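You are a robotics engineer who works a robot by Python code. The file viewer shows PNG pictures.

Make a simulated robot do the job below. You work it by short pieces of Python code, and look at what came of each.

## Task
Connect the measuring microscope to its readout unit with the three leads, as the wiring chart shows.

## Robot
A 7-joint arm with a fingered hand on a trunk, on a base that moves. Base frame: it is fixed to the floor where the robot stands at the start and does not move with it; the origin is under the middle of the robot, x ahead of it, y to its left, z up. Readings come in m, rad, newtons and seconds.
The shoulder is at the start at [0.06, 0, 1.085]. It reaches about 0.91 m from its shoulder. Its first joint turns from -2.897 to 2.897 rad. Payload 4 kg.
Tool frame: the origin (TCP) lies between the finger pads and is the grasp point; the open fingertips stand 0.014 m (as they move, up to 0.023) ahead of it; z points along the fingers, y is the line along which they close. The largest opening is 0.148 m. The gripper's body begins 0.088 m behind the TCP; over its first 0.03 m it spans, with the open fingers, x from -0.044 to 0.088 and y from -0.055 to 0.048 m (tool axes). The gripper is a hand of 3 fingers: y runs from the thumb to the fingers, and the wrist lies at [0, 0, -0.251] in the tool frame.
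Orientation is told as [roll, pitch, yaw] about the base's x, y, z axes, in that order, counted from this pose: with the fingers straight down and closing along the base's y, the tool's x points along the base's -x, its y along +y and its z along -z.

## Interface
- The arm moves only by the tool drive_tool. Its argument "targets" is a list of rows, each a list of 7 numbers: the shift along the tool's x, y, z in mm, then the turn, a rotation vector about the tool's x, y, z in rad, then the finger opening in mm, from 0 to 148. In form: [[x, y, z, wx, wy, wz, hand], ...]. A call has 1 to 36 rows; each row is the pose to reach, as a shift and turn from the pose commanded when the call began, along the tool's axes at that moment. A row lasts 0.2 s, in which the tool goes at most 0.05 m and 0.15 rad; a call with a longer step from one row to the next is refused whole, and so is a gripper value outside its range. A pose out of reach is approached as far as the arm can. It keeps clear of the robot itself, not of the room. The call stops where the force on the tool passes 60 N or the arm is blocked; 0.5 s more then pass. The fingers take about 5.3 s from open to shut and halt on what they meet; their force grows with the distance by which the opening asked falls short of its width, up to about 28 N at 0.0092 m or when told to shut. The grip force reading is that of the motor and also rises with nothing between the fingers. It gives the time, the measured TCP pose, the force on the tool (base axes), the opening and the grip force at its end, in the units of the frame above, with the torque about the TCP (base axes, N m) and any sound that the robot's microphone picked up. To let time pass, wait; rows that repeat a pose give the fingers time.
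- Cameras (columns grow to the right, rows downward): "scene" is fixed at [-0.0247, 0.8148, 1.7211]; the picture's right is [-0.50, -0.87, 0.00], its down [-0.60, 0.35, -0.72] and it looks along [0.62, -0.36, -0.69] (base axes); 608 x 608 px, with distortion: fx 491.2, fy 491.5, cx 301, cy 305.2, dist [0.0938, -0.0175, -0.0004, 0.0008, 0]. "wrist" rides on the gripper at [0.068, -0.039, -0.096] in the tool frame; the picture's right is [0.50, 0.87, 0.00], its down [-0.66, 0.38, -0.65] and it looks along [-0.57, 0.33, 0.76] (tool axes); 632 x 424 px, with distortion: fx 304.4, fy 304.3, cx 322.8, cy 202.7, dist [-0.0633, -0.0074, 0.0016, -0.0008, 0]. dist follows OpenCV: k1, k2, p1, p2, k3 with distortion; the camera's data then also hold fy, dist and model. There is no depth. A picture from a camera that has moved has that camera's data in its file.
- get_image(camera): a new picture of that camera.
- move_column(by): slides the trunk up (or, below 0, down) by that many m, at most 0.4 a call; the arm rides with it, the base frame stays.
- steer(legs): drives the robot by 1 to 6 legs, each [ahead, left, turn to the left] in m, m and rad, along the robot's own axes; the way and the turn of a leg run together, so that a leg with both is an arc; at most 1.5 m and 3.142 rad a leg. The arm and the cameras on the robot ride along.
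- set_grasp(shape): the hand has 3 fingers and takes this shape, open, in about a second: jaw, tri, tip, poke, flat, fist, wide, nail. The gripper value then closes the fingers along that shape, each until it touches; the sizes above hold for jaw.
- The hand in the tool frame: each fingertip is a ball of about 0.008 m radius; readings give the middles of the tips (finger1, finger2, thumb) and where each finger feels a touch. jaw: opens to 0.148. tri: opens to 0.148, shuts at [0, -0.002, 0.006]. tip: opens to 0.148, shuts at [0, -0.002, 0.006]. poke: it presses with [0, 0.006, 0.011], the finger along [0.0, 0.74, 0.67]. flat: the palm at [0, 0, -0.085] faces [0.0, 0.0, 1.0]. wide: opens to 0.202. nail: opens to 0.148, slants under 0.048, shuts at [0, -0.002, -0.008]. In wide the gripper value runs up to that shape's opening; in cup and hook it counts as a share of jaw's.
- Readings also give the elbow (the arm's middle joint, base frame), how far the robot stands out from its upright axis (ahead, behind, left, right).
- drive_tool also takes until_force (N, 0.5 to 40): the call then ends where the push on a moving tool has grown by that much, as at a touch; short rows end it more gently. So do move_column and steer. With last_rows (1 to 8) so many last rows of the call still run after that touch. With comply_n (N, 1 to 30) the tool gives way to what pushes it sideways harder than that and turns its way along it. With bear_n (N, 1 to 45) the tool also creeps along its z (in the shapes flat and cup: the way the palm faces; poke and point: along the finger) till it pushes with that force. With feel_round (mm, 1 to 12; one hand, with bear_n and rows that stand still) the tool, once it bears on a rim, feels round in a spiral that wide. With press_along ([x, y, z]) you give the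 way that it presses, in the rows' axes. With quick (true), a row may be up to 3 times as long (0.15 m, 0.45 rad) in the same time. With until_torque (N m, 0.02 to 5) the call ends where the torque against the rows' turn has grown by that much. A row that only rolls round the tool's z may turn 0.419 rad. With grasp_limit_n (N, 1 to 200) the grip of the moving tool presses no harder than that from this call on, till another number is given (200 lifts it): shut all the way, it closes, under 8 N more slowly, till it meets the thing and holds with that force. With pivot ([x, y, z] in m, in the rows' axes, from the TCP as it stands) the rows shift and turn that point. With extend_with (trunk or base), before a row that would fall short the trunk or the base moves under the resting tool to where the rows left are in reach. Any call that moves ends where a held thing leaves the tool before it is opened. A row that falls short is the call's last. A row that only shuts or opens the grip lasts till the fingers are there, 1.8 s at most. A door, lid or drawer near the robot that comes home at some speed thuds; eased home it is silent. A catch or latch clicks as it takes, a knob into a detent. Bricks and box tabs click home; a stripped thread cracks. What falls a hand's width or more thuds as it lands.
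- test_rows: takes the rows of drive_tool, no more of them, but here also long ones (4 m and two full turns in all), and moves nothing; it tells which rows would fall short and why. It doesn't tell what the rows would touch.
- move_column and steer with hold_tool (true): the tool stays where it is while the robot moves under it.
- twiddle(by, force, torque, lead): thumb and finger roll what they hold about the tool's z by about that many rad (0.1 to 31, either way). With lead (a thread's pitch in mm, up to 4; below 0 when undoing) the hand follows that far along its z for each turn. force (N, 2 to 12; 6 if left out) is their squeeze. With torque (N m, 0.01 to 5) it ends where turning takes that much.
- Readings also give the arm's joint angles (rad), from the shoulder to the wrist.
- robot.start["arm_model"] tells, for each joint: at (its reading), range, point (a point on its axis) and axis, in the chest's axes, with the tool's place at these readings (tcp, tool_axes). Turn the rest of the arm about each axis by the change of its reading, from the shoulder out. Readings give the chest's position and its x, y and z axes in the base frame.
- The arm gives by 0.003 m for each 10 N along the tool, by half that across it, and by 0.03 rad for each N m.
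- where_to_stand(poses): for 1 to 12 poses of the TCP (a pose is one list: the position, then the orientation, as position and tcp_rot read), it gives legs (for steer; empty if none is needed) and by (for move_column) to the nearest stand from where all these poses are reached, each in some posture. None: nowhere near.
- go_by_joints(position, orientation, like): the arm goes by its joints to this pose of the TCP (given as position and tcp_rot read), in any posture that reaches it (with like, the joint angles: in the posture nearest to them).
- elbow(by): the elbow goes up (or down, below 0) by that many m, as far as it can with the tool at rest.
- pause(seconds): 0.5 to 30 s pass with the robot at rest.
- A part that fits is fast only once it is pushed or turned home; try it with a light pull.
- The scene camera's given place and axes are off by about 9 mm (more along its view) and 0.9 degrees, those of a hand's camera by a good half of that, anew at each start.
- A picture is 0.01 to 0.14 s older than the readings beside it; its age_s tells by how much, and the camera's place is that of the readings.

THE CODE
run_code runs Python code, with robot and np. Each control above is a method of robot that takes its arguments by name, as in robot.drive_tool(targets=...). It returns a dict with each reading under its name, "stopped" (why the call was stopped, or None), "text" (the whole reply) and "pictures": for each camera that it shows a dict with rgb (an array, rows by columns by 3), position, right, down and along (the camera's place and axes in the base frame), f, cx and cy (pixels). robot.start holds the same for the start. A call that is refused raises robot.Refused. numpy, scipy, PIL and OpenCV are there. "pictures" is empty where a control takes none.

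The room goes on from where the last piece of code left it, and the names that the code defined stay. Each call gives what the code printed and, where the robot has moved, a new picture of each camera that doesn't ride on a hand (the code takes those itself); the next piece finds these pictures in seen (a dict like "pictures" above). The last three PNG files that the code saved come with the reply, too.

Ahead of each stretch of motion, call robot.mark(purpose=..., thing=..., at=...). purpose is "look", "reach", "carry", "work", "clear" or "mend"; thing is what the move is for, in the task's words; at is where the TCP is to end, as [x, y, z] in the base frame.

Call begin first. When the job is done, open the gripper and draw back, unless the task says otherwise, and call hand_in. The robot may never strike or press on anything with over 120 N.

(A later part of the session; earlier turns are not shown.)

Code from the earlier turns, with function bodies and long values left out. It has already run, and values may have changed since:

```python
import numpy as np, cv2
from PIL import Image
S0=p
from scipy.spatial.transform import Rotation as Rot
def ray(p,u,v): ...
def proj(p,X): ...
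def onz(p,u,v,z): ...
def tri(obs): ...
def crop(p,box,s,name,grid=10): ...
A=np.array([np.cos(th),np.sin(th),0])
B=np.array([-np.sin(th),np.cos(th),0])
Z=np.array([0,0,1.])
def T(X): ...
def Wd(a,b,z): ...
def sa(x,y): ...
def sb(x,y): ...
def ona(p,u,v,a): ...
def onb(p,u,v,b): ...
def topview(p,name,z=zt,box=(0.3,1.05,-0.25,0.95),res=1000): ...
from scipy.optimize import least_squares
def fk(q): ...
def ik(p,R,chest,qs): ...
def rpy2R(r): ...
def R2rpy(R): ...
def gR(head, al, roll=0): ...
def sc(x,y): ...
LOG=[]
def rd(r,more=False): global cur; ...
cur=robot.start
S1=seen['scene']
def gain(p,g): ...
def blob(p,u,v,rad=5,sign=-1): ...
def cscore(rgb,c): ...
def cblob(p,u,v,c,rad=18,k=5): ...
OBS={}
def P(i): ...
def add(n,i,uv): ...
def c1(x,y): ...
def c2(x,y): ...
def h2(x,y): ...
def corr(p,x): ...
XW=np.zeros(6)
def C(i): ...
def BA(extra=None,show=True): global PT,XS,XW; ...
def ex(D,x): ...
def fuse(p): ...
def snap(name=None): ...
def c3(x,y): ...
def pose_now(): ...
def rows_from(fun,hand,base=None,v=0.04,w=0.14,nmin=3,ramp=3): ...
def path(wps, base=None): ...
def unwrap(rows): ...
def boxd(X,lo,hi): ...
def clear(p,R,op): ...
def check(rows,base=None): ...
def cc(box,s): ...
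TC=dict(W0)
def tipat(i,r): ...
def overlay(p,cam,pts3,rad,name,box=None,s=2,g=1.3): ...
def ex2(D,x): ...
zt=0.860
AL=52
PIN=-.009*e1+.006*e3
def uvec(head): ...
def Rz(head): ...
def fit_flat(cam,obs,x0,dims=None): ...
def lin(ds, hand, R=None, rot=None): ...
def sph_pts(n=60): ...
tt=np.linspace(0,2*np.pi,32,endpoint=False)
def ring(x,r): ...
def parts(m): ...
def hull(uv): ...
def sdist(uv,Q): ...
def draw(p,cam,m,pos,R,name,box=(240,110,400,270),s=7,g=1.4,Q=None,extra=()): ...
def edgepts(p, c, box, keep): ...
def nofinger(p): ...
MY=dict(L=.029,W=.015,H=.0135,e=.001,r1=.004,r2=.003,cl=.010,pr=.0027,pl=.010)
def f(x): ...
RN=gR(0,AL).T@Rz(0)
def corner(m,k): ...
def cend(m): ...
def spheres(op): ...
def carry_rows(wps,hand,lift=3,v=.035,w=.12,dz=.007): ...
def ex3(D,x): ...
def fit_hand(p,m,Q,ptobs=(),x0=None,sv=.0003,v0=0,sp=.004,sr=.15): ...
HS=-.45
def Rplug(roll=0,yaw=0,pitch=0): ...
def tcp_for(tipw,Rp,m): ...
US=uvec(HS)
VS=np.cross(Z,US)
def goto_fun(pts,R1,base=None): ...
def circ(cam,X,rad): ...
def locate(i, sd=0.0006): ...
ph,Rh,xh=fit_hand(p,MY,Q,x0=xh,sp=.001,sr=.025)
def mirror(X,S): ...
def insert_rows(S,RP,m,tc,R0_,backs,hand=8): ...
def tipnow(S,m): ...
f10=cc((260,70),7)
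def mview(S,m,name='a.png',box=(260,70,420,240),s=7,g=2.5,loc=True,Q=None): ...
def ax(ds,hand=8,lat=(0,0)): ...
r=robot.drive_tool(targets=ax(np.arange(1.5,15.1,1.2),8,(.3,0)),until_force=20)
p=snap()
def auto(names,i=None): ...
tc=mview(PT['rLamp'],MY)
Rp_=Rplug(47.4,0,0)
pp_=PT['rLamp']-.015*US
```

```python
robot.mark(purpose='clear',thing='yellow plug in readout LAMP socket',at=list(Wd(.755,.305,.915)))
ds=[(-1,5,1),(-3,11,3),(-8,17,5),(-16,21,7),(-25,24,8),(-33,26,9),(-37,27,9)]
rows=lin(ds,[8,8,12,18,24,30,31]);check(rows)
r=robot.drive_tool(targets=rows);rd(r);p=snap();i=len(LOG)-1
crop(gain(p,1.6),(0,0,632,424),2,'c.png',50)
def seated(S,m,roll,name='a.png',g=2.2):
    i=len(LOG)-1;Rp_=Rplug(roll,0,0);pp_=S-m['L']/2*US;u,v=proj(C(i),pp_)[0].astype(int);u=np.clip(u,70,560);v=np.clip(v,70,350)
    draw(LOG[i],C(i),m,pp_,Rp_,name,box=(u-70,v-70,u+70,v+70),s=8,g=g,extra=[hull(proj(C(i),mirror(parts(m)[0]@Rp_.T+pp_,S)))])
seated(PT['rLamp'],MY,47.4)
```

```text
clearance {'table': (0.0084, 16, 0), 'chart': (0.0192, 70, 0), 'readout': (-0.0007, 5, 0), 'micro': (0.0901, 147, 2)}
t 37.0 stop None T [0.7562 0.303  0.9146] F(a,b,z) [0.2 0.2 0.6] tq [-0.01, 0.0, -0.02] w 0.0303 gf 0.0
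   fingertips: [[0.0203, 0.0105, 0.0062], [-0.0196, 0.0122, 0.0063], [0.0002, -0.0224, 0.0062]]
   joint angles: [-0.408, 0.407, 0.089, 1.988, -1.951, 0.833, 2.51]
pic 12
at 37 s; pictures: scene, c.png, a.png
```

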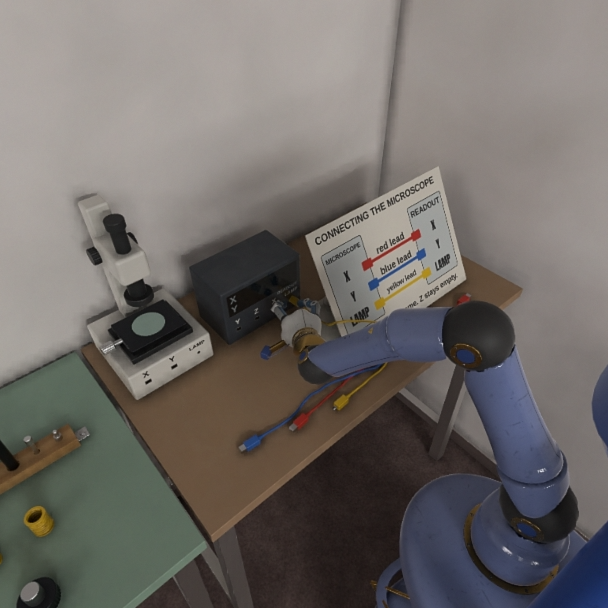

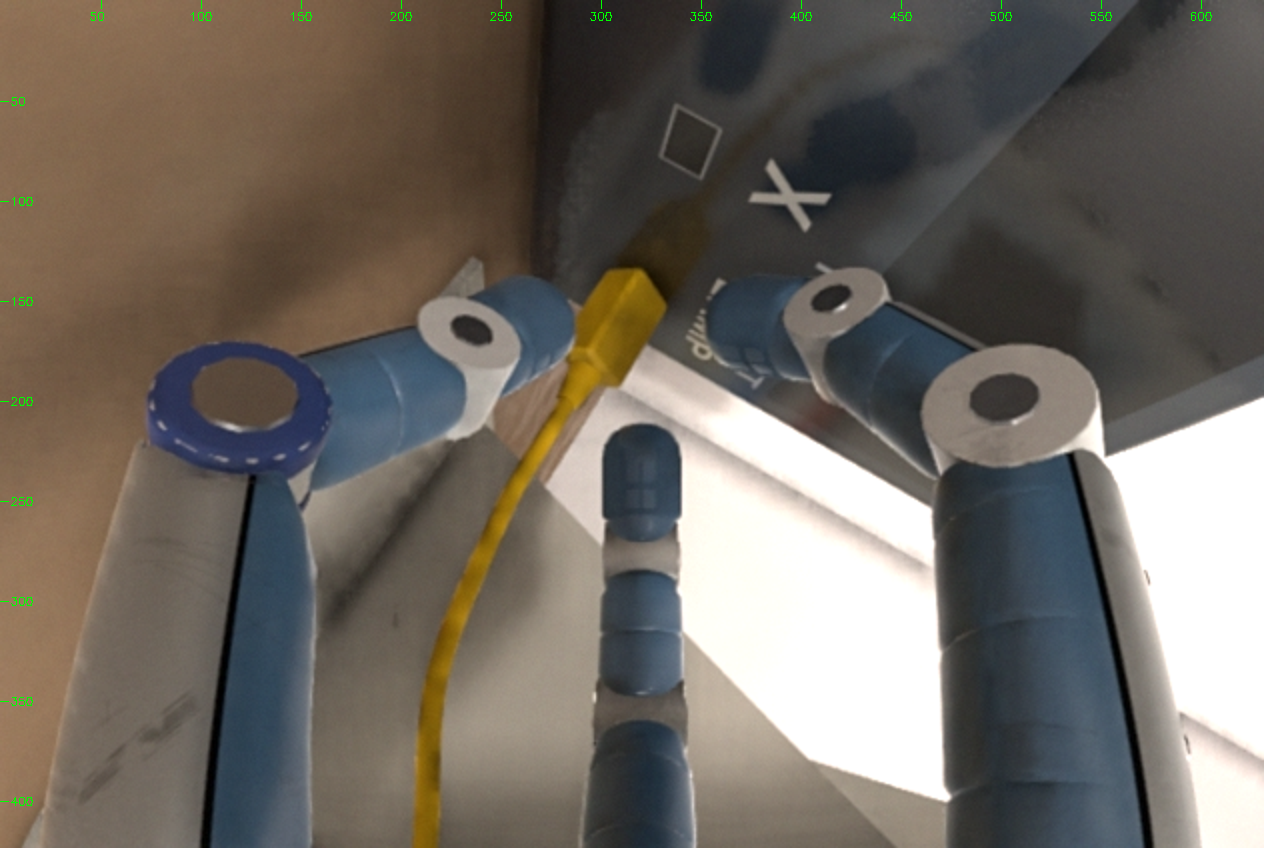

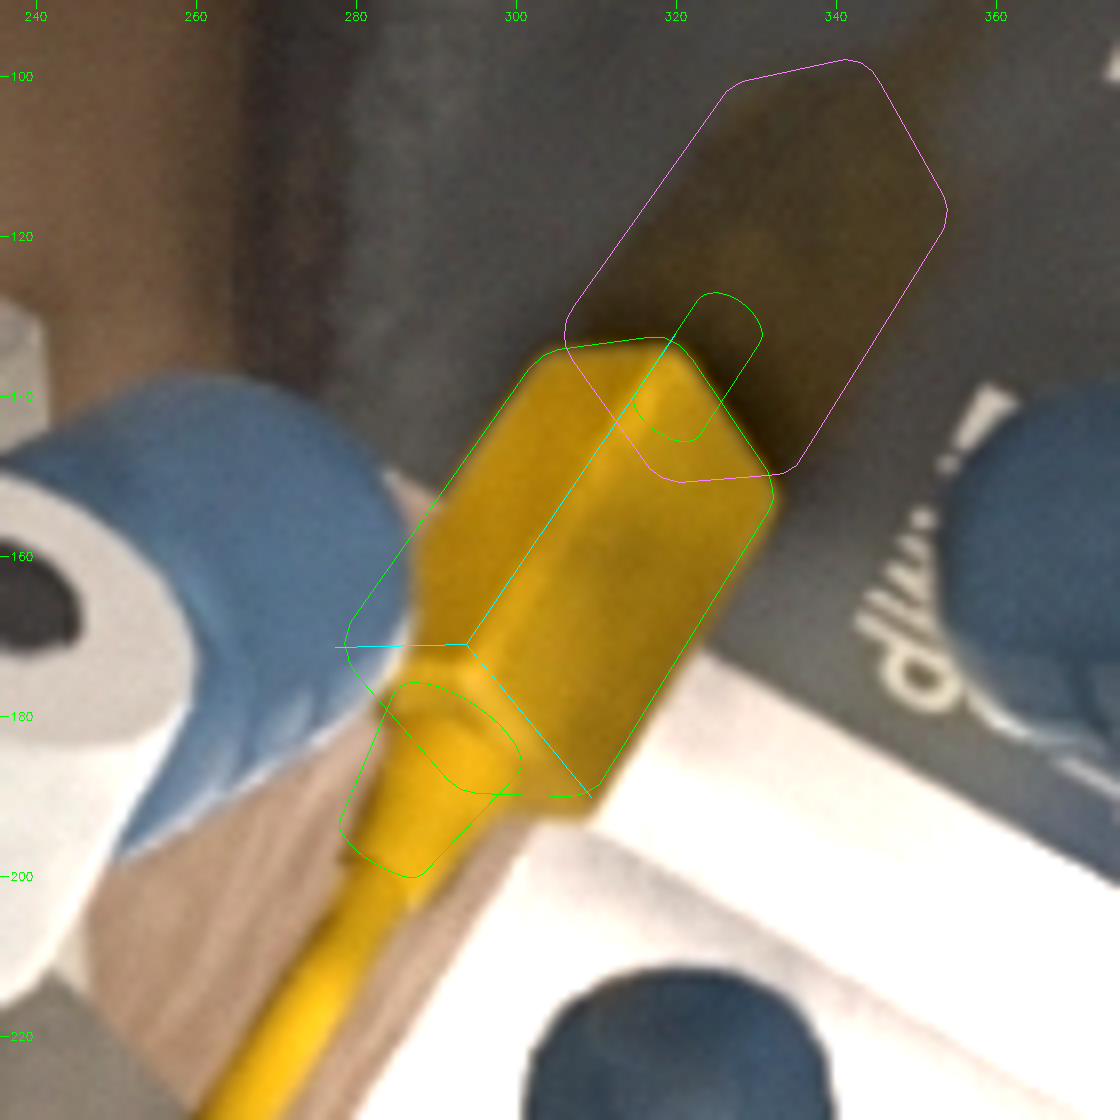

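```python
MU=dict(L=.030,W=.0175,H=.012,e=.0025,r1=.0045,r2=.0031,cl=.0095,pw=.012,ph=.008,pl=.012)
phY,RhY=ph.copy(),Rh.copy()
for pit in(0,4,7):
  for yaw in(0,4,8):
    Rh=RN@Rot.from_euler('ZY',[yaw,pit],degrees=True).as_matrix();ph=PIN+Rh@[.008,0,0];out=[]
    for BOXP in(False,True):
        cs=[clear(*tcp_for(PT['rX']-back*US,Rplug(),MU),8) for back in(.004,0,-.012)];out.append([(round(c['chart'][0]*1000),c['chart'][1]) for c in cs])
    print(pit,yaw,out,cs[-1]['readout'])
for n in('rR','bR'):
  for hd in(-90,-82,-75):
    Rg=gR(hd,AL);pc=PT[n].copy();pc[2]=zt+.0095;pc-=.007*uvec(-90)+.002*B
    print(n,hd,[clear(pc-Rg@PIN,Rg,op)['chart'] for op in(31,27)])
crop(seen['scene'],(320,270,500,420),6,'b.png',20)
```

```text
0 0 [[(-5, 65), (-2, 70), (8, 70)], [(-5, 65), (-4, 75), (6, 75)]] (0.0065, 4)
0 4 [[(2, 65), (2, 65), (8, 65)], [(-3, 65), (-4, 70), (4, 70)]] (0.0065, 4)
0 8 [[(10, 64), (10, 65), (12, 65)], [(-3, 69), (-2, 70), (1, 70)]] (0.0066, 4)
4 0 [[(-4, 65), (-3, 65), (7, 70)], [(-5, 60), (-4, 70), (6, 75)]] (0.009, 5)
4 4 [[(3, 65), (2, 65), (7, 65)], [(-2, 65), (-4, 65), (3, 70)]] (0.009, 5)
4 8 [[(9, 64), (10, 65), (12, 65)], [(-3, 69), (-1, 70), (0, 70)]] (0.009, 5)
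7 0 [[(-4, 60), (-4, 65), (6, 70)], [(-4, 60), (-4, 70), (6, 75)]] (0.0103, 5)
7 4 [[(3, 65), (2, 65), (6, 65)], [(-1, 65), (-4, 65), (3, 70)]] (0.0103, 5)
7 8 [[(9, 64), (10, 65), (11, 65)], [(-3, 69), (-1, 70), (1, 70)]] (0.0103, 5)
rR -90 [(0.0018, 16), (0.0032, 16)]
rR -82 [(0.0078, 17), (0.0091, 16)]
rR -75 [(0.0109, 18), (0.0126, 18)]
bR -90 [(-0.0109, 19), (-0.0092, 19)]
bR -82 [(-0.0096, 19), (-0.0106, 18)]
bR -75 [(-0.0106, 18), (-0.0089, 18)]
at 37 s; pictures: b.png
```

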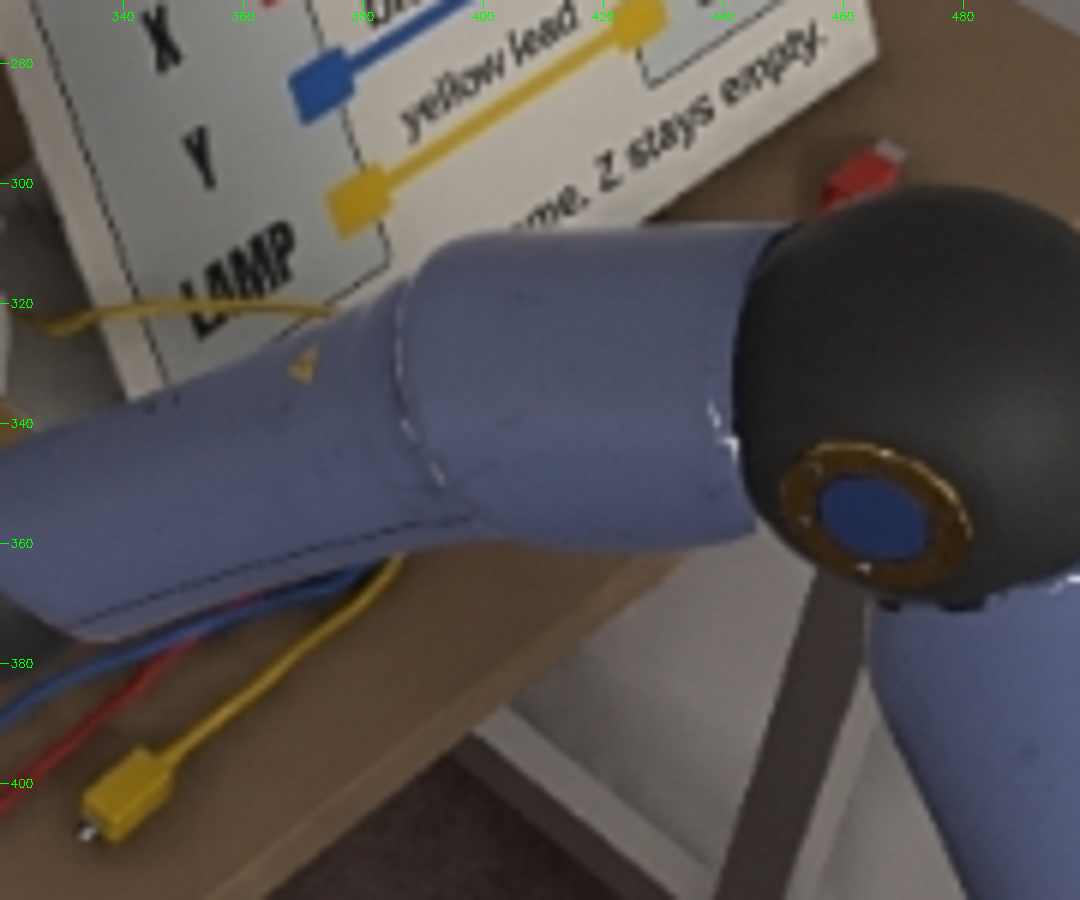

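```python
def palmview(sp,i,name,box,s):
    p=LOG[i];crop(gain(sp,1.3),box,s,name,20);a=np.array(Image.open(name));tf=lambda c:np.round((c-box[:2]+.5)*s).astype(np.int32)
    for z in(-.088,-.136):
        X=np.array([[.044*a_,.048*b_,z] for a_,b_ in((1,1),(1,-1),(-1,-1),(-1,1))]);cv2.polylines(a,[tf(proj(C('s'),X@p['R'].T+p['tcp']))],True,(0,255,0),1)
        X=np.stack([.044*np.cos(tt),.048*np.sin(tt),z+0*tt],1);cv2.polylines(a,[tf(proj(C('s'),X@p['R'].T+p['tcp']))],True,(255,0,255),1)
    for z in(-.15,-.18):
        X=np.stack([.03*np.cos(tt),.03*np.sin(tt),z+0*tt],1);cv2.polylines(a,[tf(proj(C('s'),X@p['R'].T+p['tcp']))],True,(0,255,255),1)
    Image.fromarray(a).save(name)
palmview(S1,2,'a.png',(270,210,430,370),7)
palmview(S0,0,'b.png',(488,30,608,200),7)
```

```text
at 37 s; pictures: a.png, b.png
```

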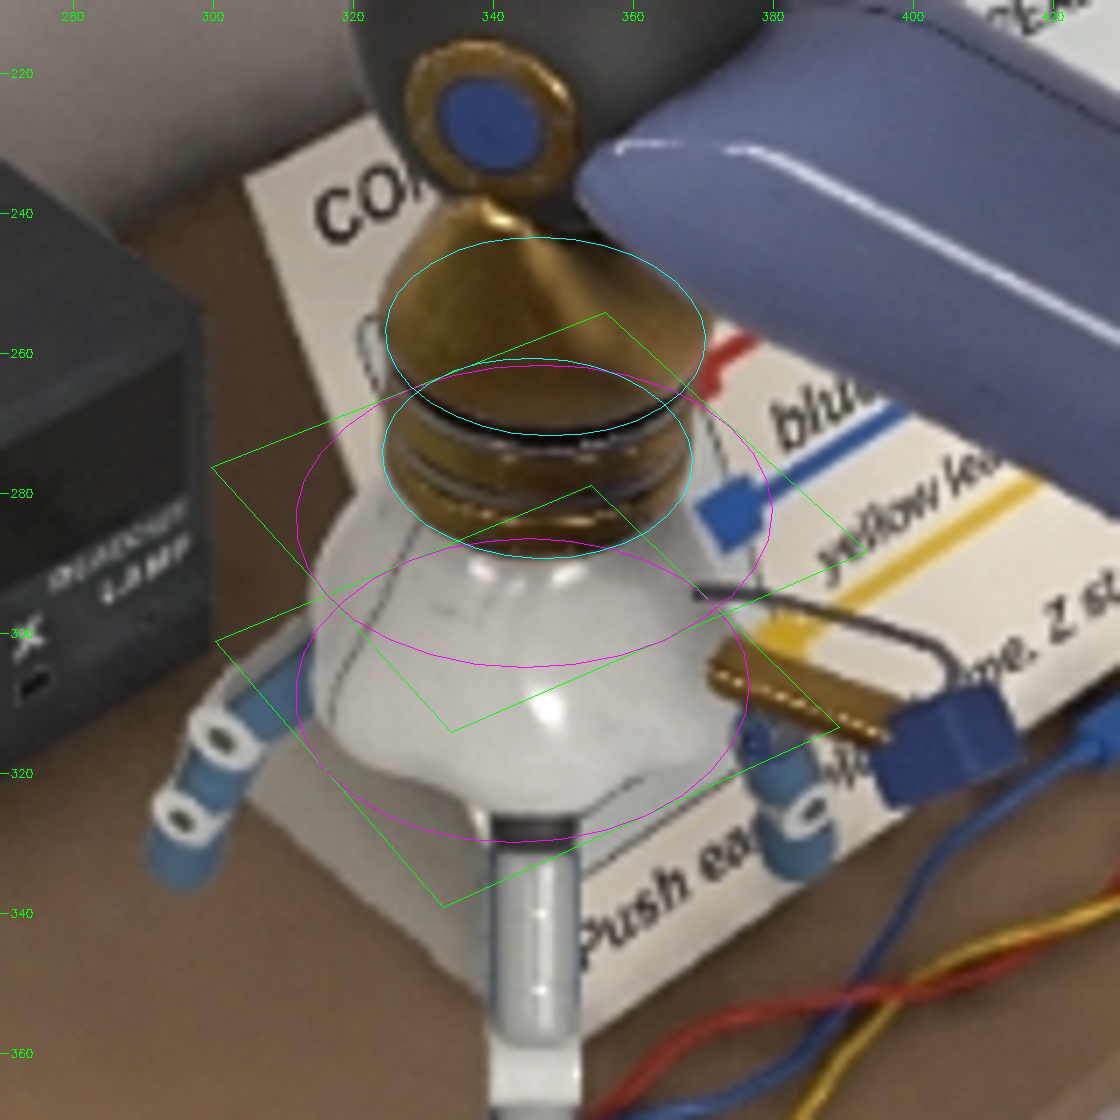

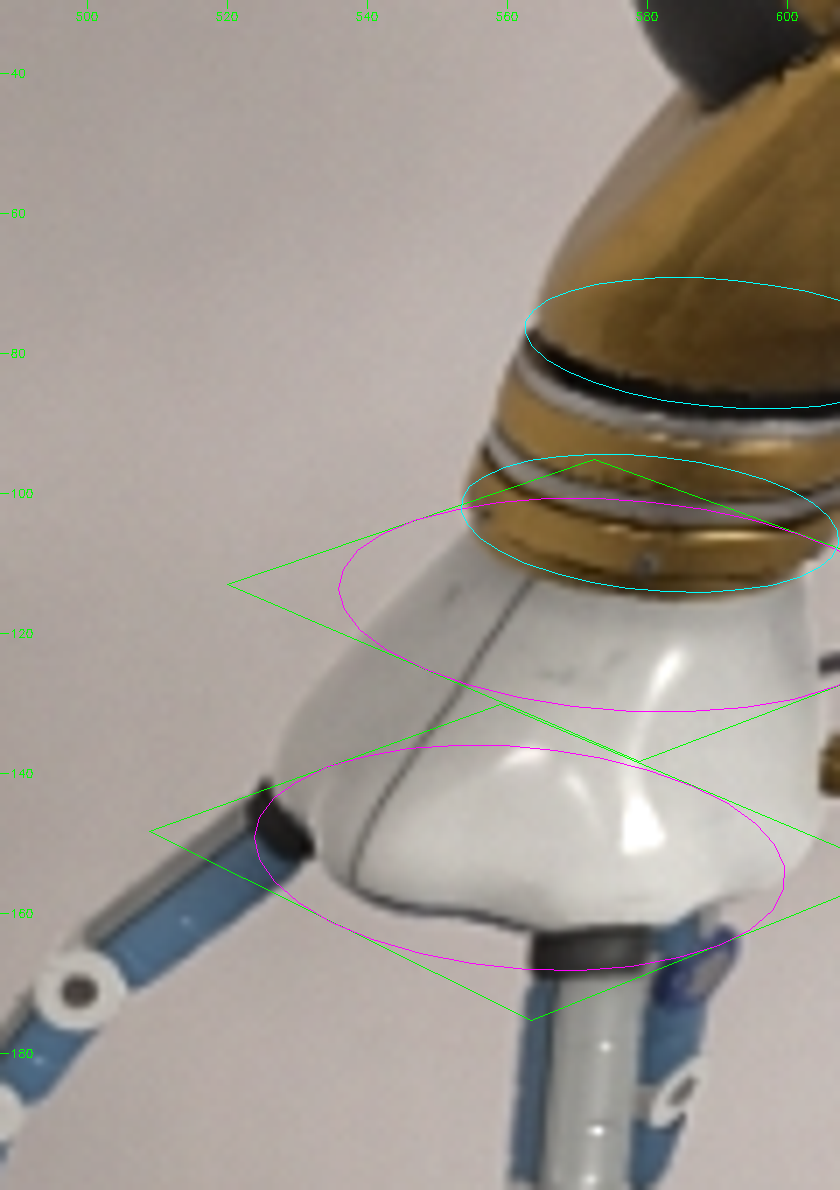

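```python
BOXP=False
def angles(guess):
    R=pose_now()[1];s=least_squares(lambda x:Rot.from_matrix(gR(*x).T@R).as_rotvec(),guess);return list(s.x)
def grasp_tcp(a,b,hd,hh=None,al=AL,back=.007):
    Rg=gR(hd if hh is None else hh,al);return Wd(a,b,zt+.0095)-back*uvec(hd)-Rg@PIN,Rg
tg,Rg=grasp_tcp(.541,-.0705,-90);hv=tg-.045*Rg[:,2]-.003*A
an=angles([0,59,47]);print(an,T(hv))
rows=unwrap(rows_from(path([[0,0,0,*an],[.66,.37,.985,-5,55,28],[.53,.27,1.04,-35,52,8],[.515,.08,.99,-82,52,0],[*T(hv),-89,AL,0]]),33,v=.038,w=.13))
print(len(rows));c=check(rows);t=robot.test_rows(targets=rows)['text'];print(t)
if c>.008 and t.startswith('every'):
    robot.mark(purpose='reach',thing='red lead, right plug',at=list(tg))
    r=robot.drive_tool(targets=rows);rd(r);p=snap()
    crop(gain(p,1.3),(0,0,632,424),2,'a.png',50)
    crop(gain(p,1.5),(240,70,400,230),7,'b.png',10)
```

```text
[np.float64(-4.0175060018000135), np.float64(59.74841199531505), np.float64(49.04349549089552)] [ 0.538  -0.0289  0.908 ]
22
clearance {'table': (0.0161, 16, 0), 'chart': (0.0185, 16, 21), 'readout': (0.0272, 6, 0), 'micro': (0.11, 147, 0)}
every row is in reach
fingertips at the last pose, as now bent (base frame): [[0.537, 0.05, 0.922], [0.513, 0.066, 0.895], [0.552, 0.074, 0.895]]
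t 41.7 stop None T [ 0.5368 -0.0302  0.9071] F(a,b,z) [-0.   0.9  0.4] tq [0.01, -0.01, -0.01] w 0.0324 gf 0.0
   fingertips: [[0.0206, 0.0117, 0.006], [-0.0212, 0.0132, 0.0061], [-0.0004, -0.0241, 0.0063]]
   joint angles: [-0.049, 0.258, -0.201, 1.977, -1.107, 0.918, 3.007]
pic 13
at 42 s; pictures: scene, a.png, b.png
```

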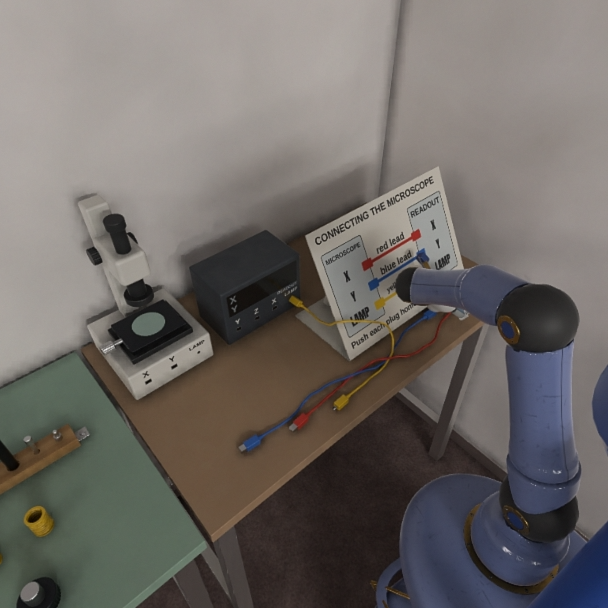

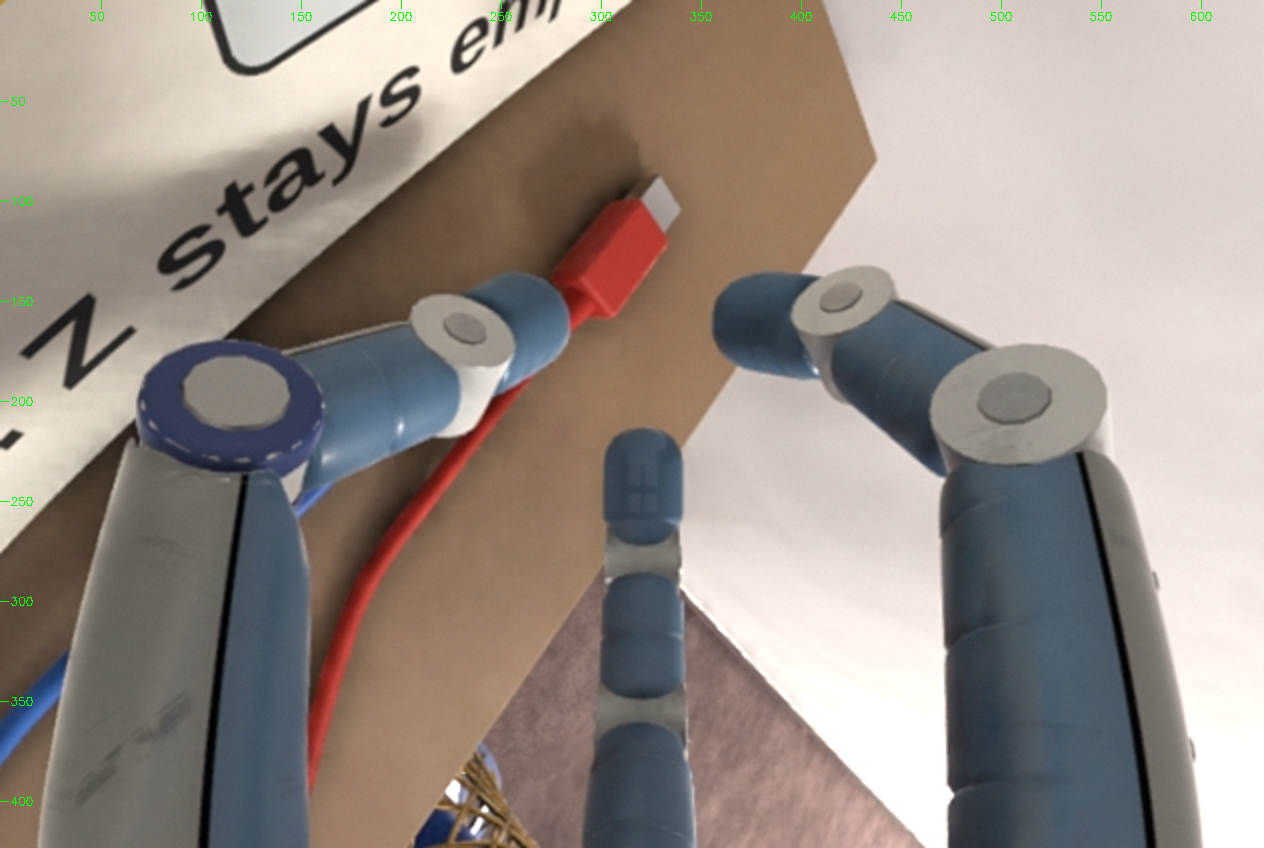

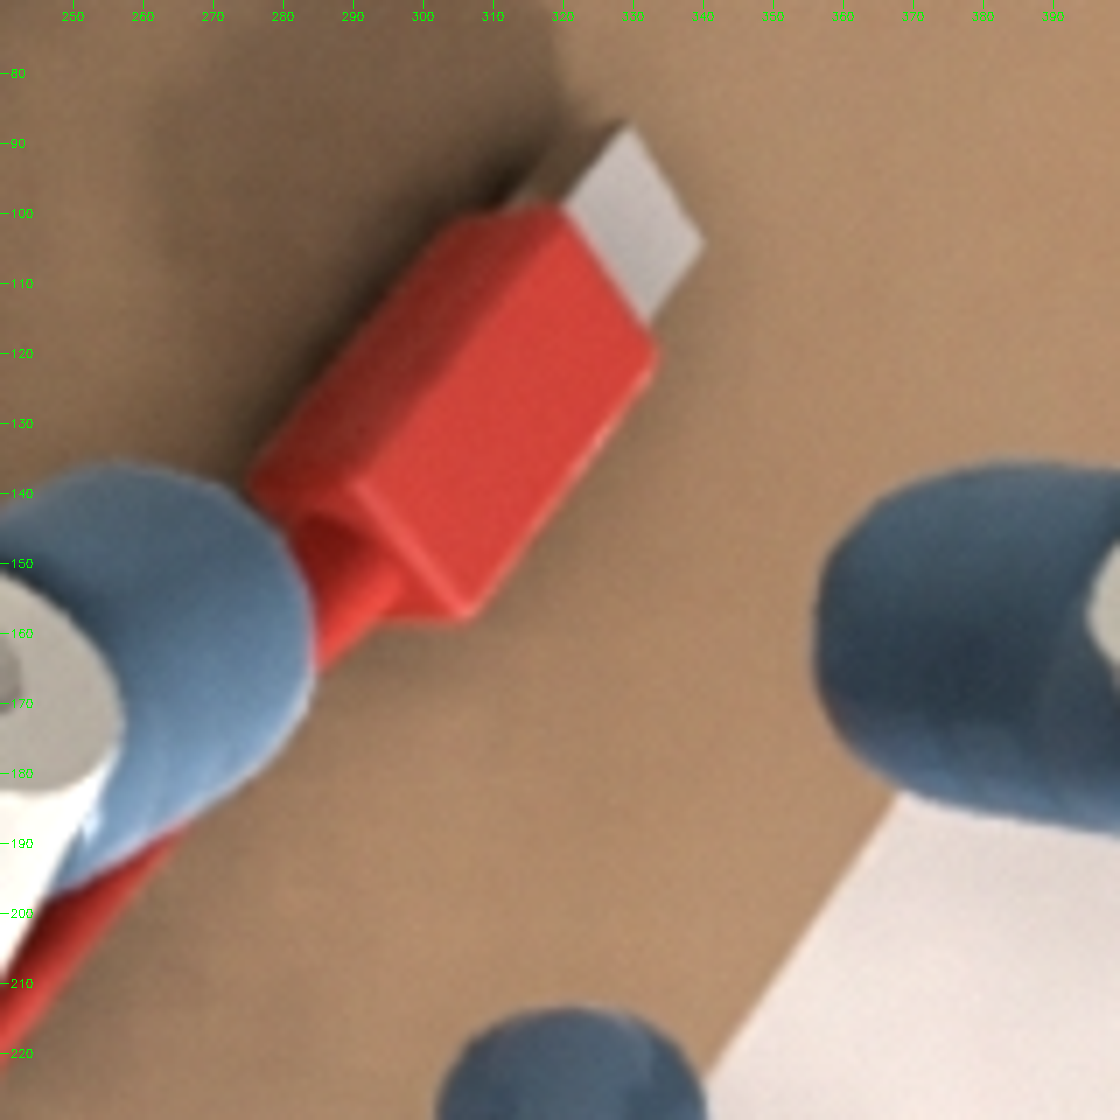

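```python
def tipc(m,s): return np.array([m['L']/2+m['pl'],s*m['pw']/2,m['ph']/2])
def fit_lying(i,m,Q,x0,ptobs=(),keys=()):
    cam=C(i);n=len(keys)
    def f(x):
        mm=dict(m,**dict(zip(keys,x[3:3+n])));pos=Wd(x[0],x[1],zt+mm['H']/2);R=Rz(x[2]*1000);b,c,_=parts(mm)
        res=[(np.minimum(sdist(proj(cam,b@R.T+pos),Q),sdist(proj(cam,c@R.T+pos),Q))-x[-1]*1000)/.5,[x[-1]*1000/(.01 if n else .5)],(x[3:3+n]-[m[k] for k in keys])/.002]
        for X,uv in ptobs: res.append((proj(cam,pos+R@X(mm))[0]-uv)/.4)
        return np.concatenate(res)
    s=least_squares(f,[x0[0],x0[1],x0[2]/1000]+[m[k] for k in keys]+[0],x_scale=.001,loss='soft_l1')
    x=s.x;mm=dict(m,**dict(zip(keys,x[3:3+n])));print('lying',x[:2],round(x[2]*1000,1),{k:round(mm[k]*1000,1) for k in keys},'bias',round(x[-1]*1000,2),'cost',round(s.cost,1),len(s.fun))
    return (x[0],x[1],x[2]*1000),mm
fb=cc((240,70),7)
Q=edgepts(p,'r',(265,85,345,170),nofinger(p));Q=Q[Q[:,1]<165]
MU['H']=.014
L,mm=fit_lying(13,MU,Q,(.541,-.07,-90),[(lambda m:tipc(m,1),fb(628,120)),(lambda m:tipc(m,-1),fb(706,242)),(lambda m:corner(m,'RLt'),fb(358,484))],keys=['L','W','H','e','pl','pw','ph'])
draw(p,C(13),mm,Wd(L[0],L[1],zt+mm['H']/2),Rz(L[2]),'a.png',box=(240,70,400,230),Q=Q)
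print(T(onz(C(13),*h2(878,159),zt)),T(PT['tablecorner']))
for hh in(-92,-90,-88):
    tg,Rg=grasp_tcp(*L,hh=hh);rows=rows_from(goto_fun([tg+[0,0,.012]-.008*uvec(hh),tg],Rg),31,v=.012,w=.05);check(rows);print(hh,robot.test_rows(targets=rows)['text'])
```

```text
lying [ 0.542  -0.0697] -85.9 {'L': np.float64(29.4), 'W': np.float64(16.0), 'H': np.float64(14.2), 'e': np.float64(2.3), 'pl': np.float64(11.4), 'pw': np.float64(11.9), 'ph': np.float64(7.6)} bias -0.0 cost 8.4 113
[ 0.4766 -0.2223  0.86  ] [ 0.4743 -0.2229  0.8591]
clearance {'table': (-0.0007, 13, 5), 'chart': (0.0, 16, 5), 'readout': (0.2318, 146, 3), 'micro': (0.4008, 146, 0)}
-92 every row is in reach
fingertips at the last pose, as now bent (base frame): [[0.546, 0.017, 0.896], [0.521, 0.035, 0.868], [0.564, 0.042, 0.868]]
clearance {'table': (-0.0007, 13, 5), 'chart': (0.0014, 16, 5), 'readout': (0.2379, 146, 2), 'micro': (0.4014, 146, 0)}
-90 every row is in reach
fingertips at the last pose, as now bent (base frame): [[0.547, 0.017, 0.896], [0.522, 0.034, 0.868], [0.563, 0.042, 0.868]]
clearance {'table': (-0.0007, 13, 5), 'chart': (0.0029, 16, 5), 'readout': (0.2398, 146, 0), 'micro': (0.4019, 146, 0)}
-88 every row is in reach
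fingertips at the last pose, as now bent (base frame): [[0.548, 0.017, 0.896], [0.522, 0.034, 0.868], [0.563, 0.043, 0.868]]
at 42 s; pictures: scene, a.png
```

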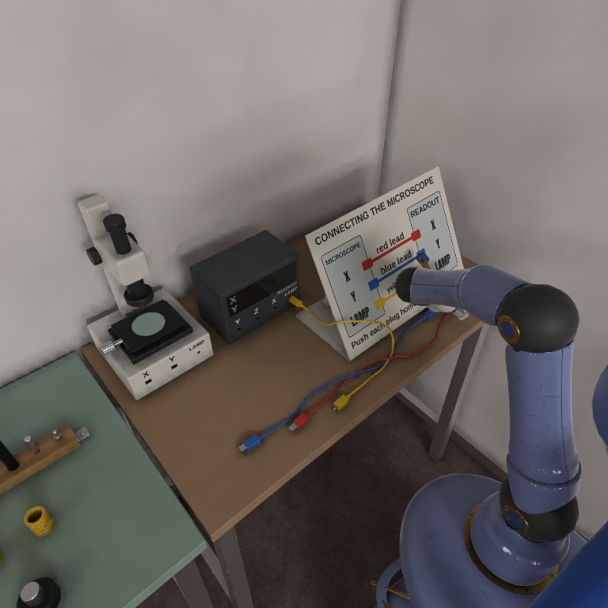

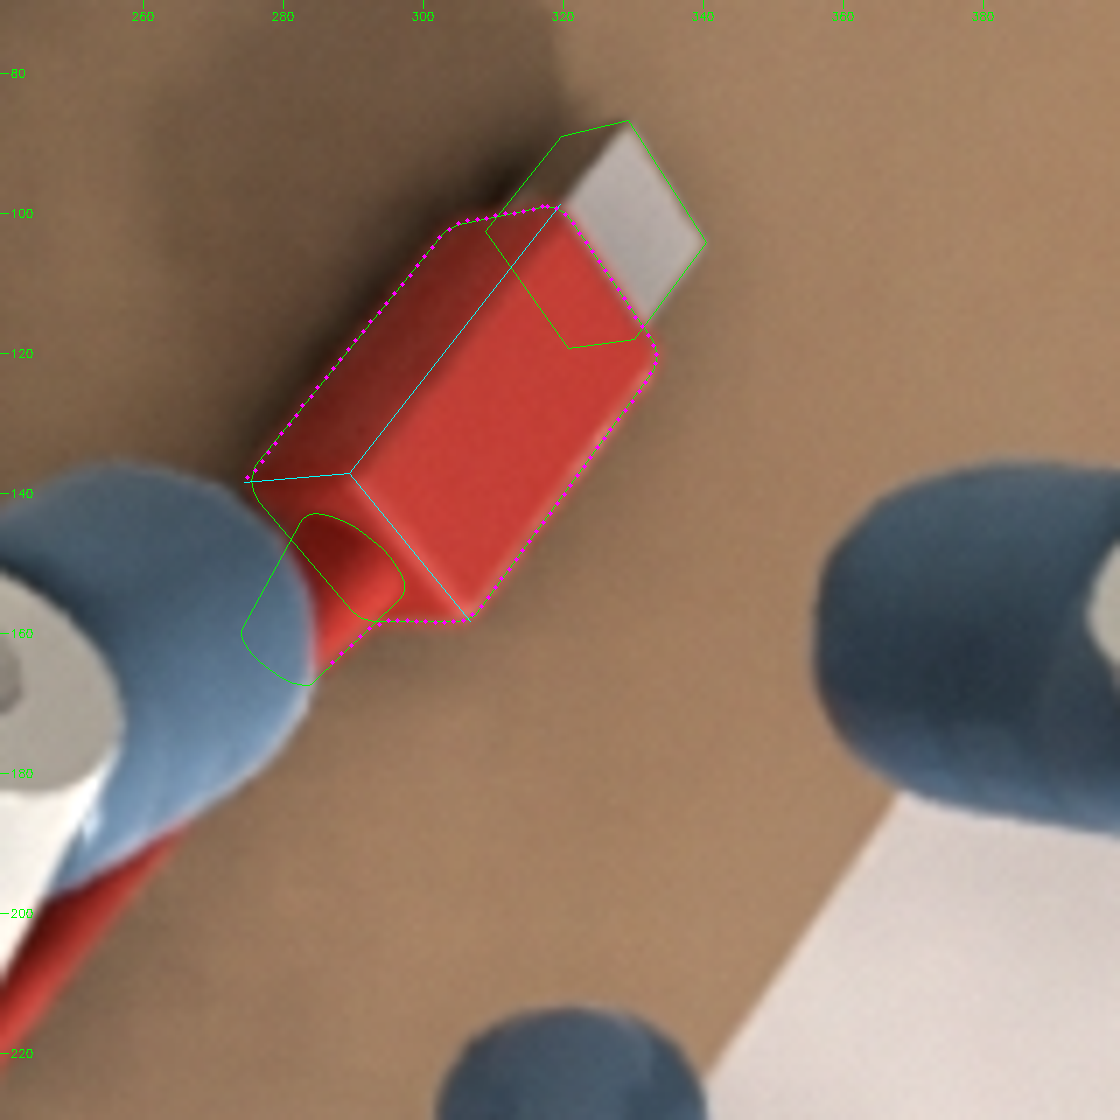

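```python
MU.update(L=.0298,W=.016,H=.014,e=.0023,pl=.0117,pw=.012,ph=.008)
def descend(L,hh=None,al=AL,back=.0065):
    tg,Rg=grasp_tcp(*L,hh=hh,al=al,back=back);p0,R0_=pose_now()
    rows=rows_from(goto_fun([tg+[0,0,.014]-.008*uvec(L[2]),tg+[0,0,.003]],Rg),31,v=.005,w=.03,ramp=1);check(rows)
    for z in np.arange(.002,-.0041,-.0007): rows.append([*(float(x) for x in R0_.T@(tg+[0,0,z]-p0)*1000),*rows[-1][3:6],27.])
    r=robot.drive_tool(targets=rows,until_force=2.5);rd(r);p=snap();print('aim',T(tg),'is',T(p['tcp']),Rot.from_matrix(p['R']@Rg.T).as_rotvec(degrees=True));return p
p=descend(L,-88);i=len(LOG)-1
kk=nofinger(p);Q=edgepts(p,'r',(250,130,365,245),lambda u,v:kk(u,v) and v-.5*u<82)
L2,_=fit_lying(i,MU,Q,L);d=Wd(L2[0],L2[1],zt+.007)-(p['tcp']+p['R']@PIN);print('plug centre from pinch',Rz(L2[2]).T@d*1000)
draw(p,C(i),MU,Wd(L2[0],L2[1],zt+.007),Rz(L2[2]),'a.png',Q=Q)
```

```text
clearance {'table': (0.0023, 13, 8), 'chart': (0.0043, 16, 8), 'readout': (0.2401, 146, 0), 'micro': (0.4028, 146, 0)}
t 45.4 stop stopped in row 16: the force on the tool changed by as much as was asked; the commanded pose now lies on the row's line, as far along as the tool got T [ 0.5414 -0.0633  0.8807] F(a,b,z) [0.1 1.2 1.5] tq [-0.02, -0.03, -0.01] w 0.0268 gf 0.1
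   fingertips: [[0.0195, 0.0104, 0.0052], [-0.019, 0.0105, 0.0052], [0.0009, -0.0208, 0.0063]]
   touch: [-, -, [-0.0051, -0.0219, 0.0156]]
   joint angles: [-0.161, 0.356, -0.431, 1.962, -1.103, 0.749, 3.0]
pic 14
aim [ 0.5416 -0.064   0.8803] is [ 0.542  -0.0632  0.8809] [ 0.0518 -0.1681  0.1568]
lying [ 0.5423 -0.0695] -85.2 {} bias 0.19 cost 14.9 108
plug centre from pinch [ 7.0581 -0.3052 -3.1422]
at 45 s; pictures: scene, a.png
```

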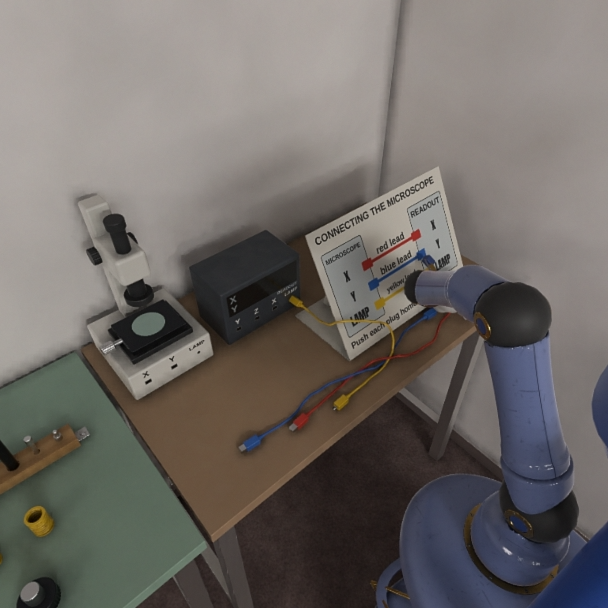

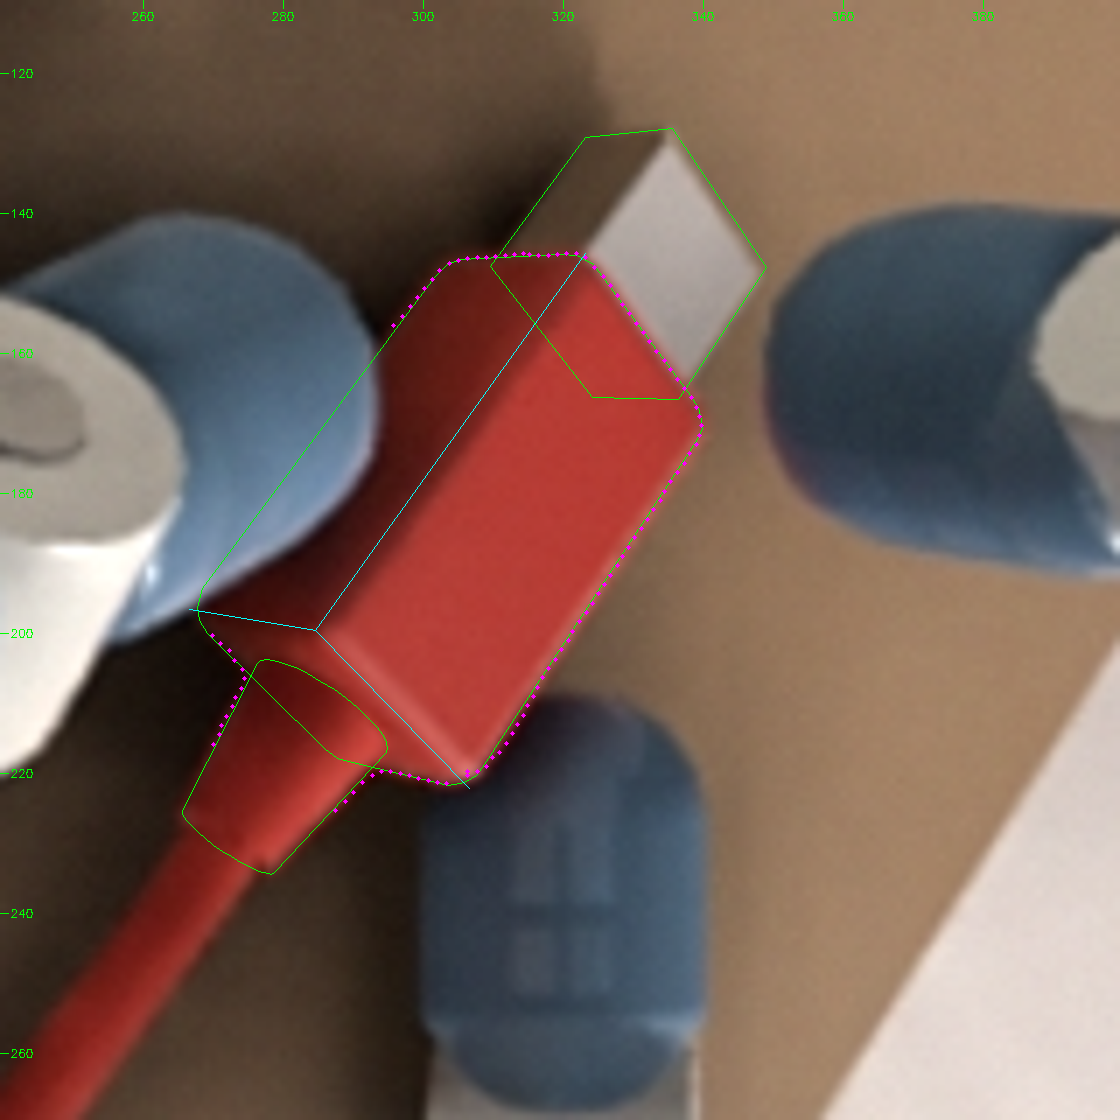

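```python
def close():
    r=robot.drive_tool(targets=lin([(0,0,-1.2),(0,0,-2.2),(0,0,-3),(0,0,-3)],[23,17,10,0]));rd(r);return snap()
p=close();kk=nofinger(p);Q=edgepts(p,'r',(250,130,365,245),lambda u,v:kk(u,v) and v-.5*u<82 and not(u>303 and 168<v<216))
ph,Rh,xh=fit_hand(p,MU,Q);draw(p,corr(TC,XW),MU,ph,Rh,'a.png',Q=Q)
def tips_on_plug(): print('tips on plug',[(Rh.T@(np.array(t)-ph)*1000).round(1).tolist() for t in cur['fingertips']])
tips_on_plug()
```

```text
t 46.8 stop None T [ 0.5411 -0.0632  0.879 ] F(a,b,z) [-0.8 -0.7  3.7] tq [-0.04, -0.07, -0.02] w 0.0201 gf 27.4
   fingertips: [[0.0035, 0.0018, -0.0009], [-0.0112, 0.0092, 0.0046], [0.0008, -0.0136, 0.0031]]
   touch: [[-0.0004, 0.0009, 0.0075], [-0.009, 0.0054, 0.0028], [-0.0014, -0.0099, 0.0039]]
   joint angles: [-0.161, 0.361, -0.435, 1.967, -1.114, 0.744, 3.012]
pic 15
shift mm [ 0.1  0.2 -0.1] roll,pitch(down+),yaw deg [-0.7  1.7  4.6] sd [0.3 0.4 0.5] [1.3 1.3 0.8] bias 0.03 cost 7.6 62 tip [33.6  2.3 -0.9]
tips on plug [[-5.0, 0.2, 14.4], [-7.0, -13.3, 3.6], [-6.7, 12.5, 4.1]]
at 47 s; pictures: scene, a.png
```

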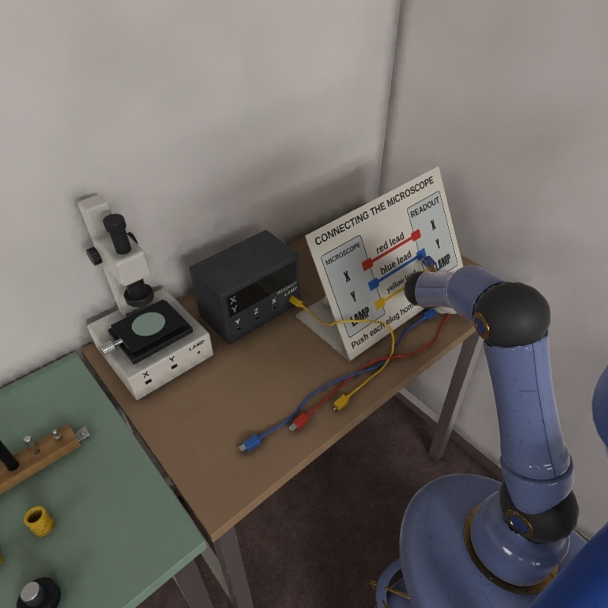

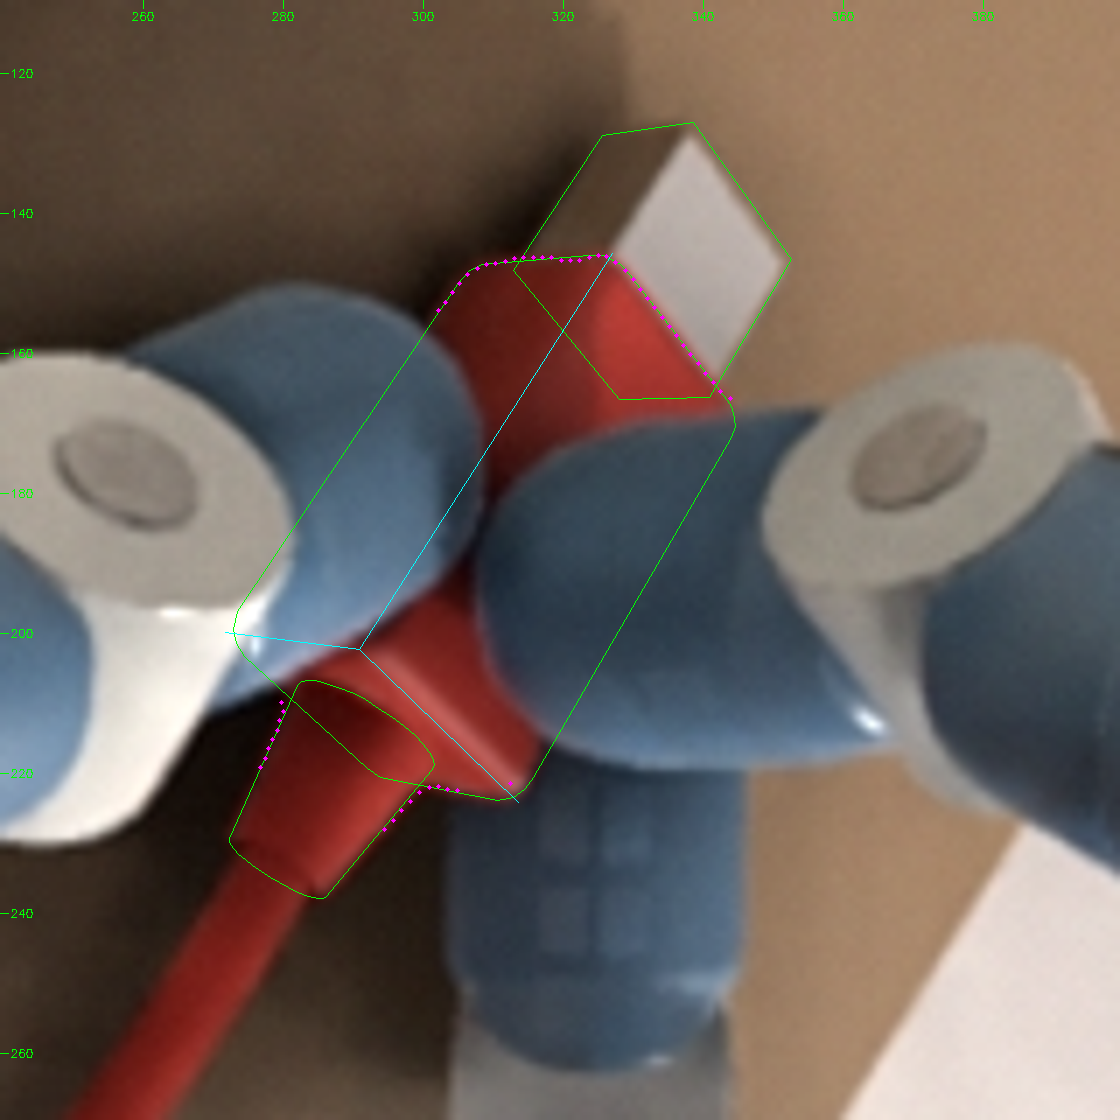

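```python
def ang_of(R,guess=(0,55,0)): return list(least_squares(lambda x:Rot.from_matrix(gR(*x).T@R).as_rotvec(),guess).x)
RP=Rplug(0,-1,0);p1,R1=tcp_for(PT['rX']-.008*US+.004*VS+.001*Z,RP,MU);a1=ang_of(R1);print(T(p1),a1)
an=angles([-88,52,0])
rows=carry_rows([[0,0,0,*an],[.533,-.04,.95,-86,52,0],[.525,.09,1.02,-72,52,0],[.55,.27,1.03,-38,52,0],[.64,.375,.98,-10,53,0],[.735,.36,.925,*a1],[*T(p1),*a1]],0)
print(len(rows));c=check(rows[3:]);t=robot.test_rows(targets=rows)['text'];print(t)
def handfit(c,m,pts=(),x0=None,lim=82,**k):
    global ph,Rh,xh,Q
    p=LOG[-1];kk=nofinger(p);Q=edgepts(p,c,(250,138,365,245),lambda u,v:kk(u,v) and v>141 and v-.5*u<lim and not(u>303 and 166<v<216))
    ph,Rh,xh=fit_hand(p,m,Q,pts,x0=x0,**k);tips_on_plug()
if c>.004 and t.startswith('every'):
    robot.mark(purpose='carry',thing='red lead plug to readout X socket',at=list(p1))
    r=robot.drive_tool(targets=rows);rd(r);p=snap()
    crop(gain(p,1.5),(0,0,632,424),2,'c.png',50)
    handfit('r',MU);tc=mview(PT['rX'],MU,loc=False,Q=Q)
    crop(gain(p,2.5),(260,70,420,240),7,'b.png',10)
```

```text
[0.7644 0.3223 0.9097] [np.float64(-6.08645416934865), np.float64(53.67402735736112), np.float64(-0.7385405529701915)]
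26
clearance {'table': (0.0329, 12, 22), 'chart': (0.0091, 64, 22), 'readout': (0.0263, 4, 22), 'micro': (0.125, 18, 20)}
every row is in reach
fingertips at the last pose, as now bent (base frame): [[0.694, 0.454, 0.914], [0.694, 0.441, 0.904], [0.69, 0.467, 0.903]]
t 52.5 stop None T [0.7637 0.3224 0.9102] F(a,b,z) [-0.1 -0.8  0. ] tq [0.0, 0.01, 0.02] w 0.0211 gf 28.3
   fingertips: [[0.0021, 0.0016, -0.0021], [-0.0118, 0.0073, 0.0026], [-0.0002, -0.0148, 0.0033]]
   touch: [[0.0, -0.002, 0.0063], [-0.01, 0.0027, 0.0028], [-0.0022, -0.0111, 0.0032]]
   joint angles: [-0.515, 0.302, -0.243, 1.929, -1.573, 0.113, 2.81]
pic 16
shift mm [-0.7  0.4 -1.7] roll,pitch(down+),yaw deg [0.2 7.5 2.6] sd [0.3 0.4 0.6] [1.3 1.4 1. ] bias -0.33 cost 16.4 57 tip [32.6  1.6 -5.2]
tips on plug [[-7.6, -0.4, 15.0], [-8.7, -12.2, 4.7], [-7.5, 12.7, 3.5]]
tip-hole [-9.5  3.7 -2.5] roll,pitch,yaw [ 1.2  5.8 -2.6]
at 52 s; pictures: scene, c.png, a.png, b.png
```

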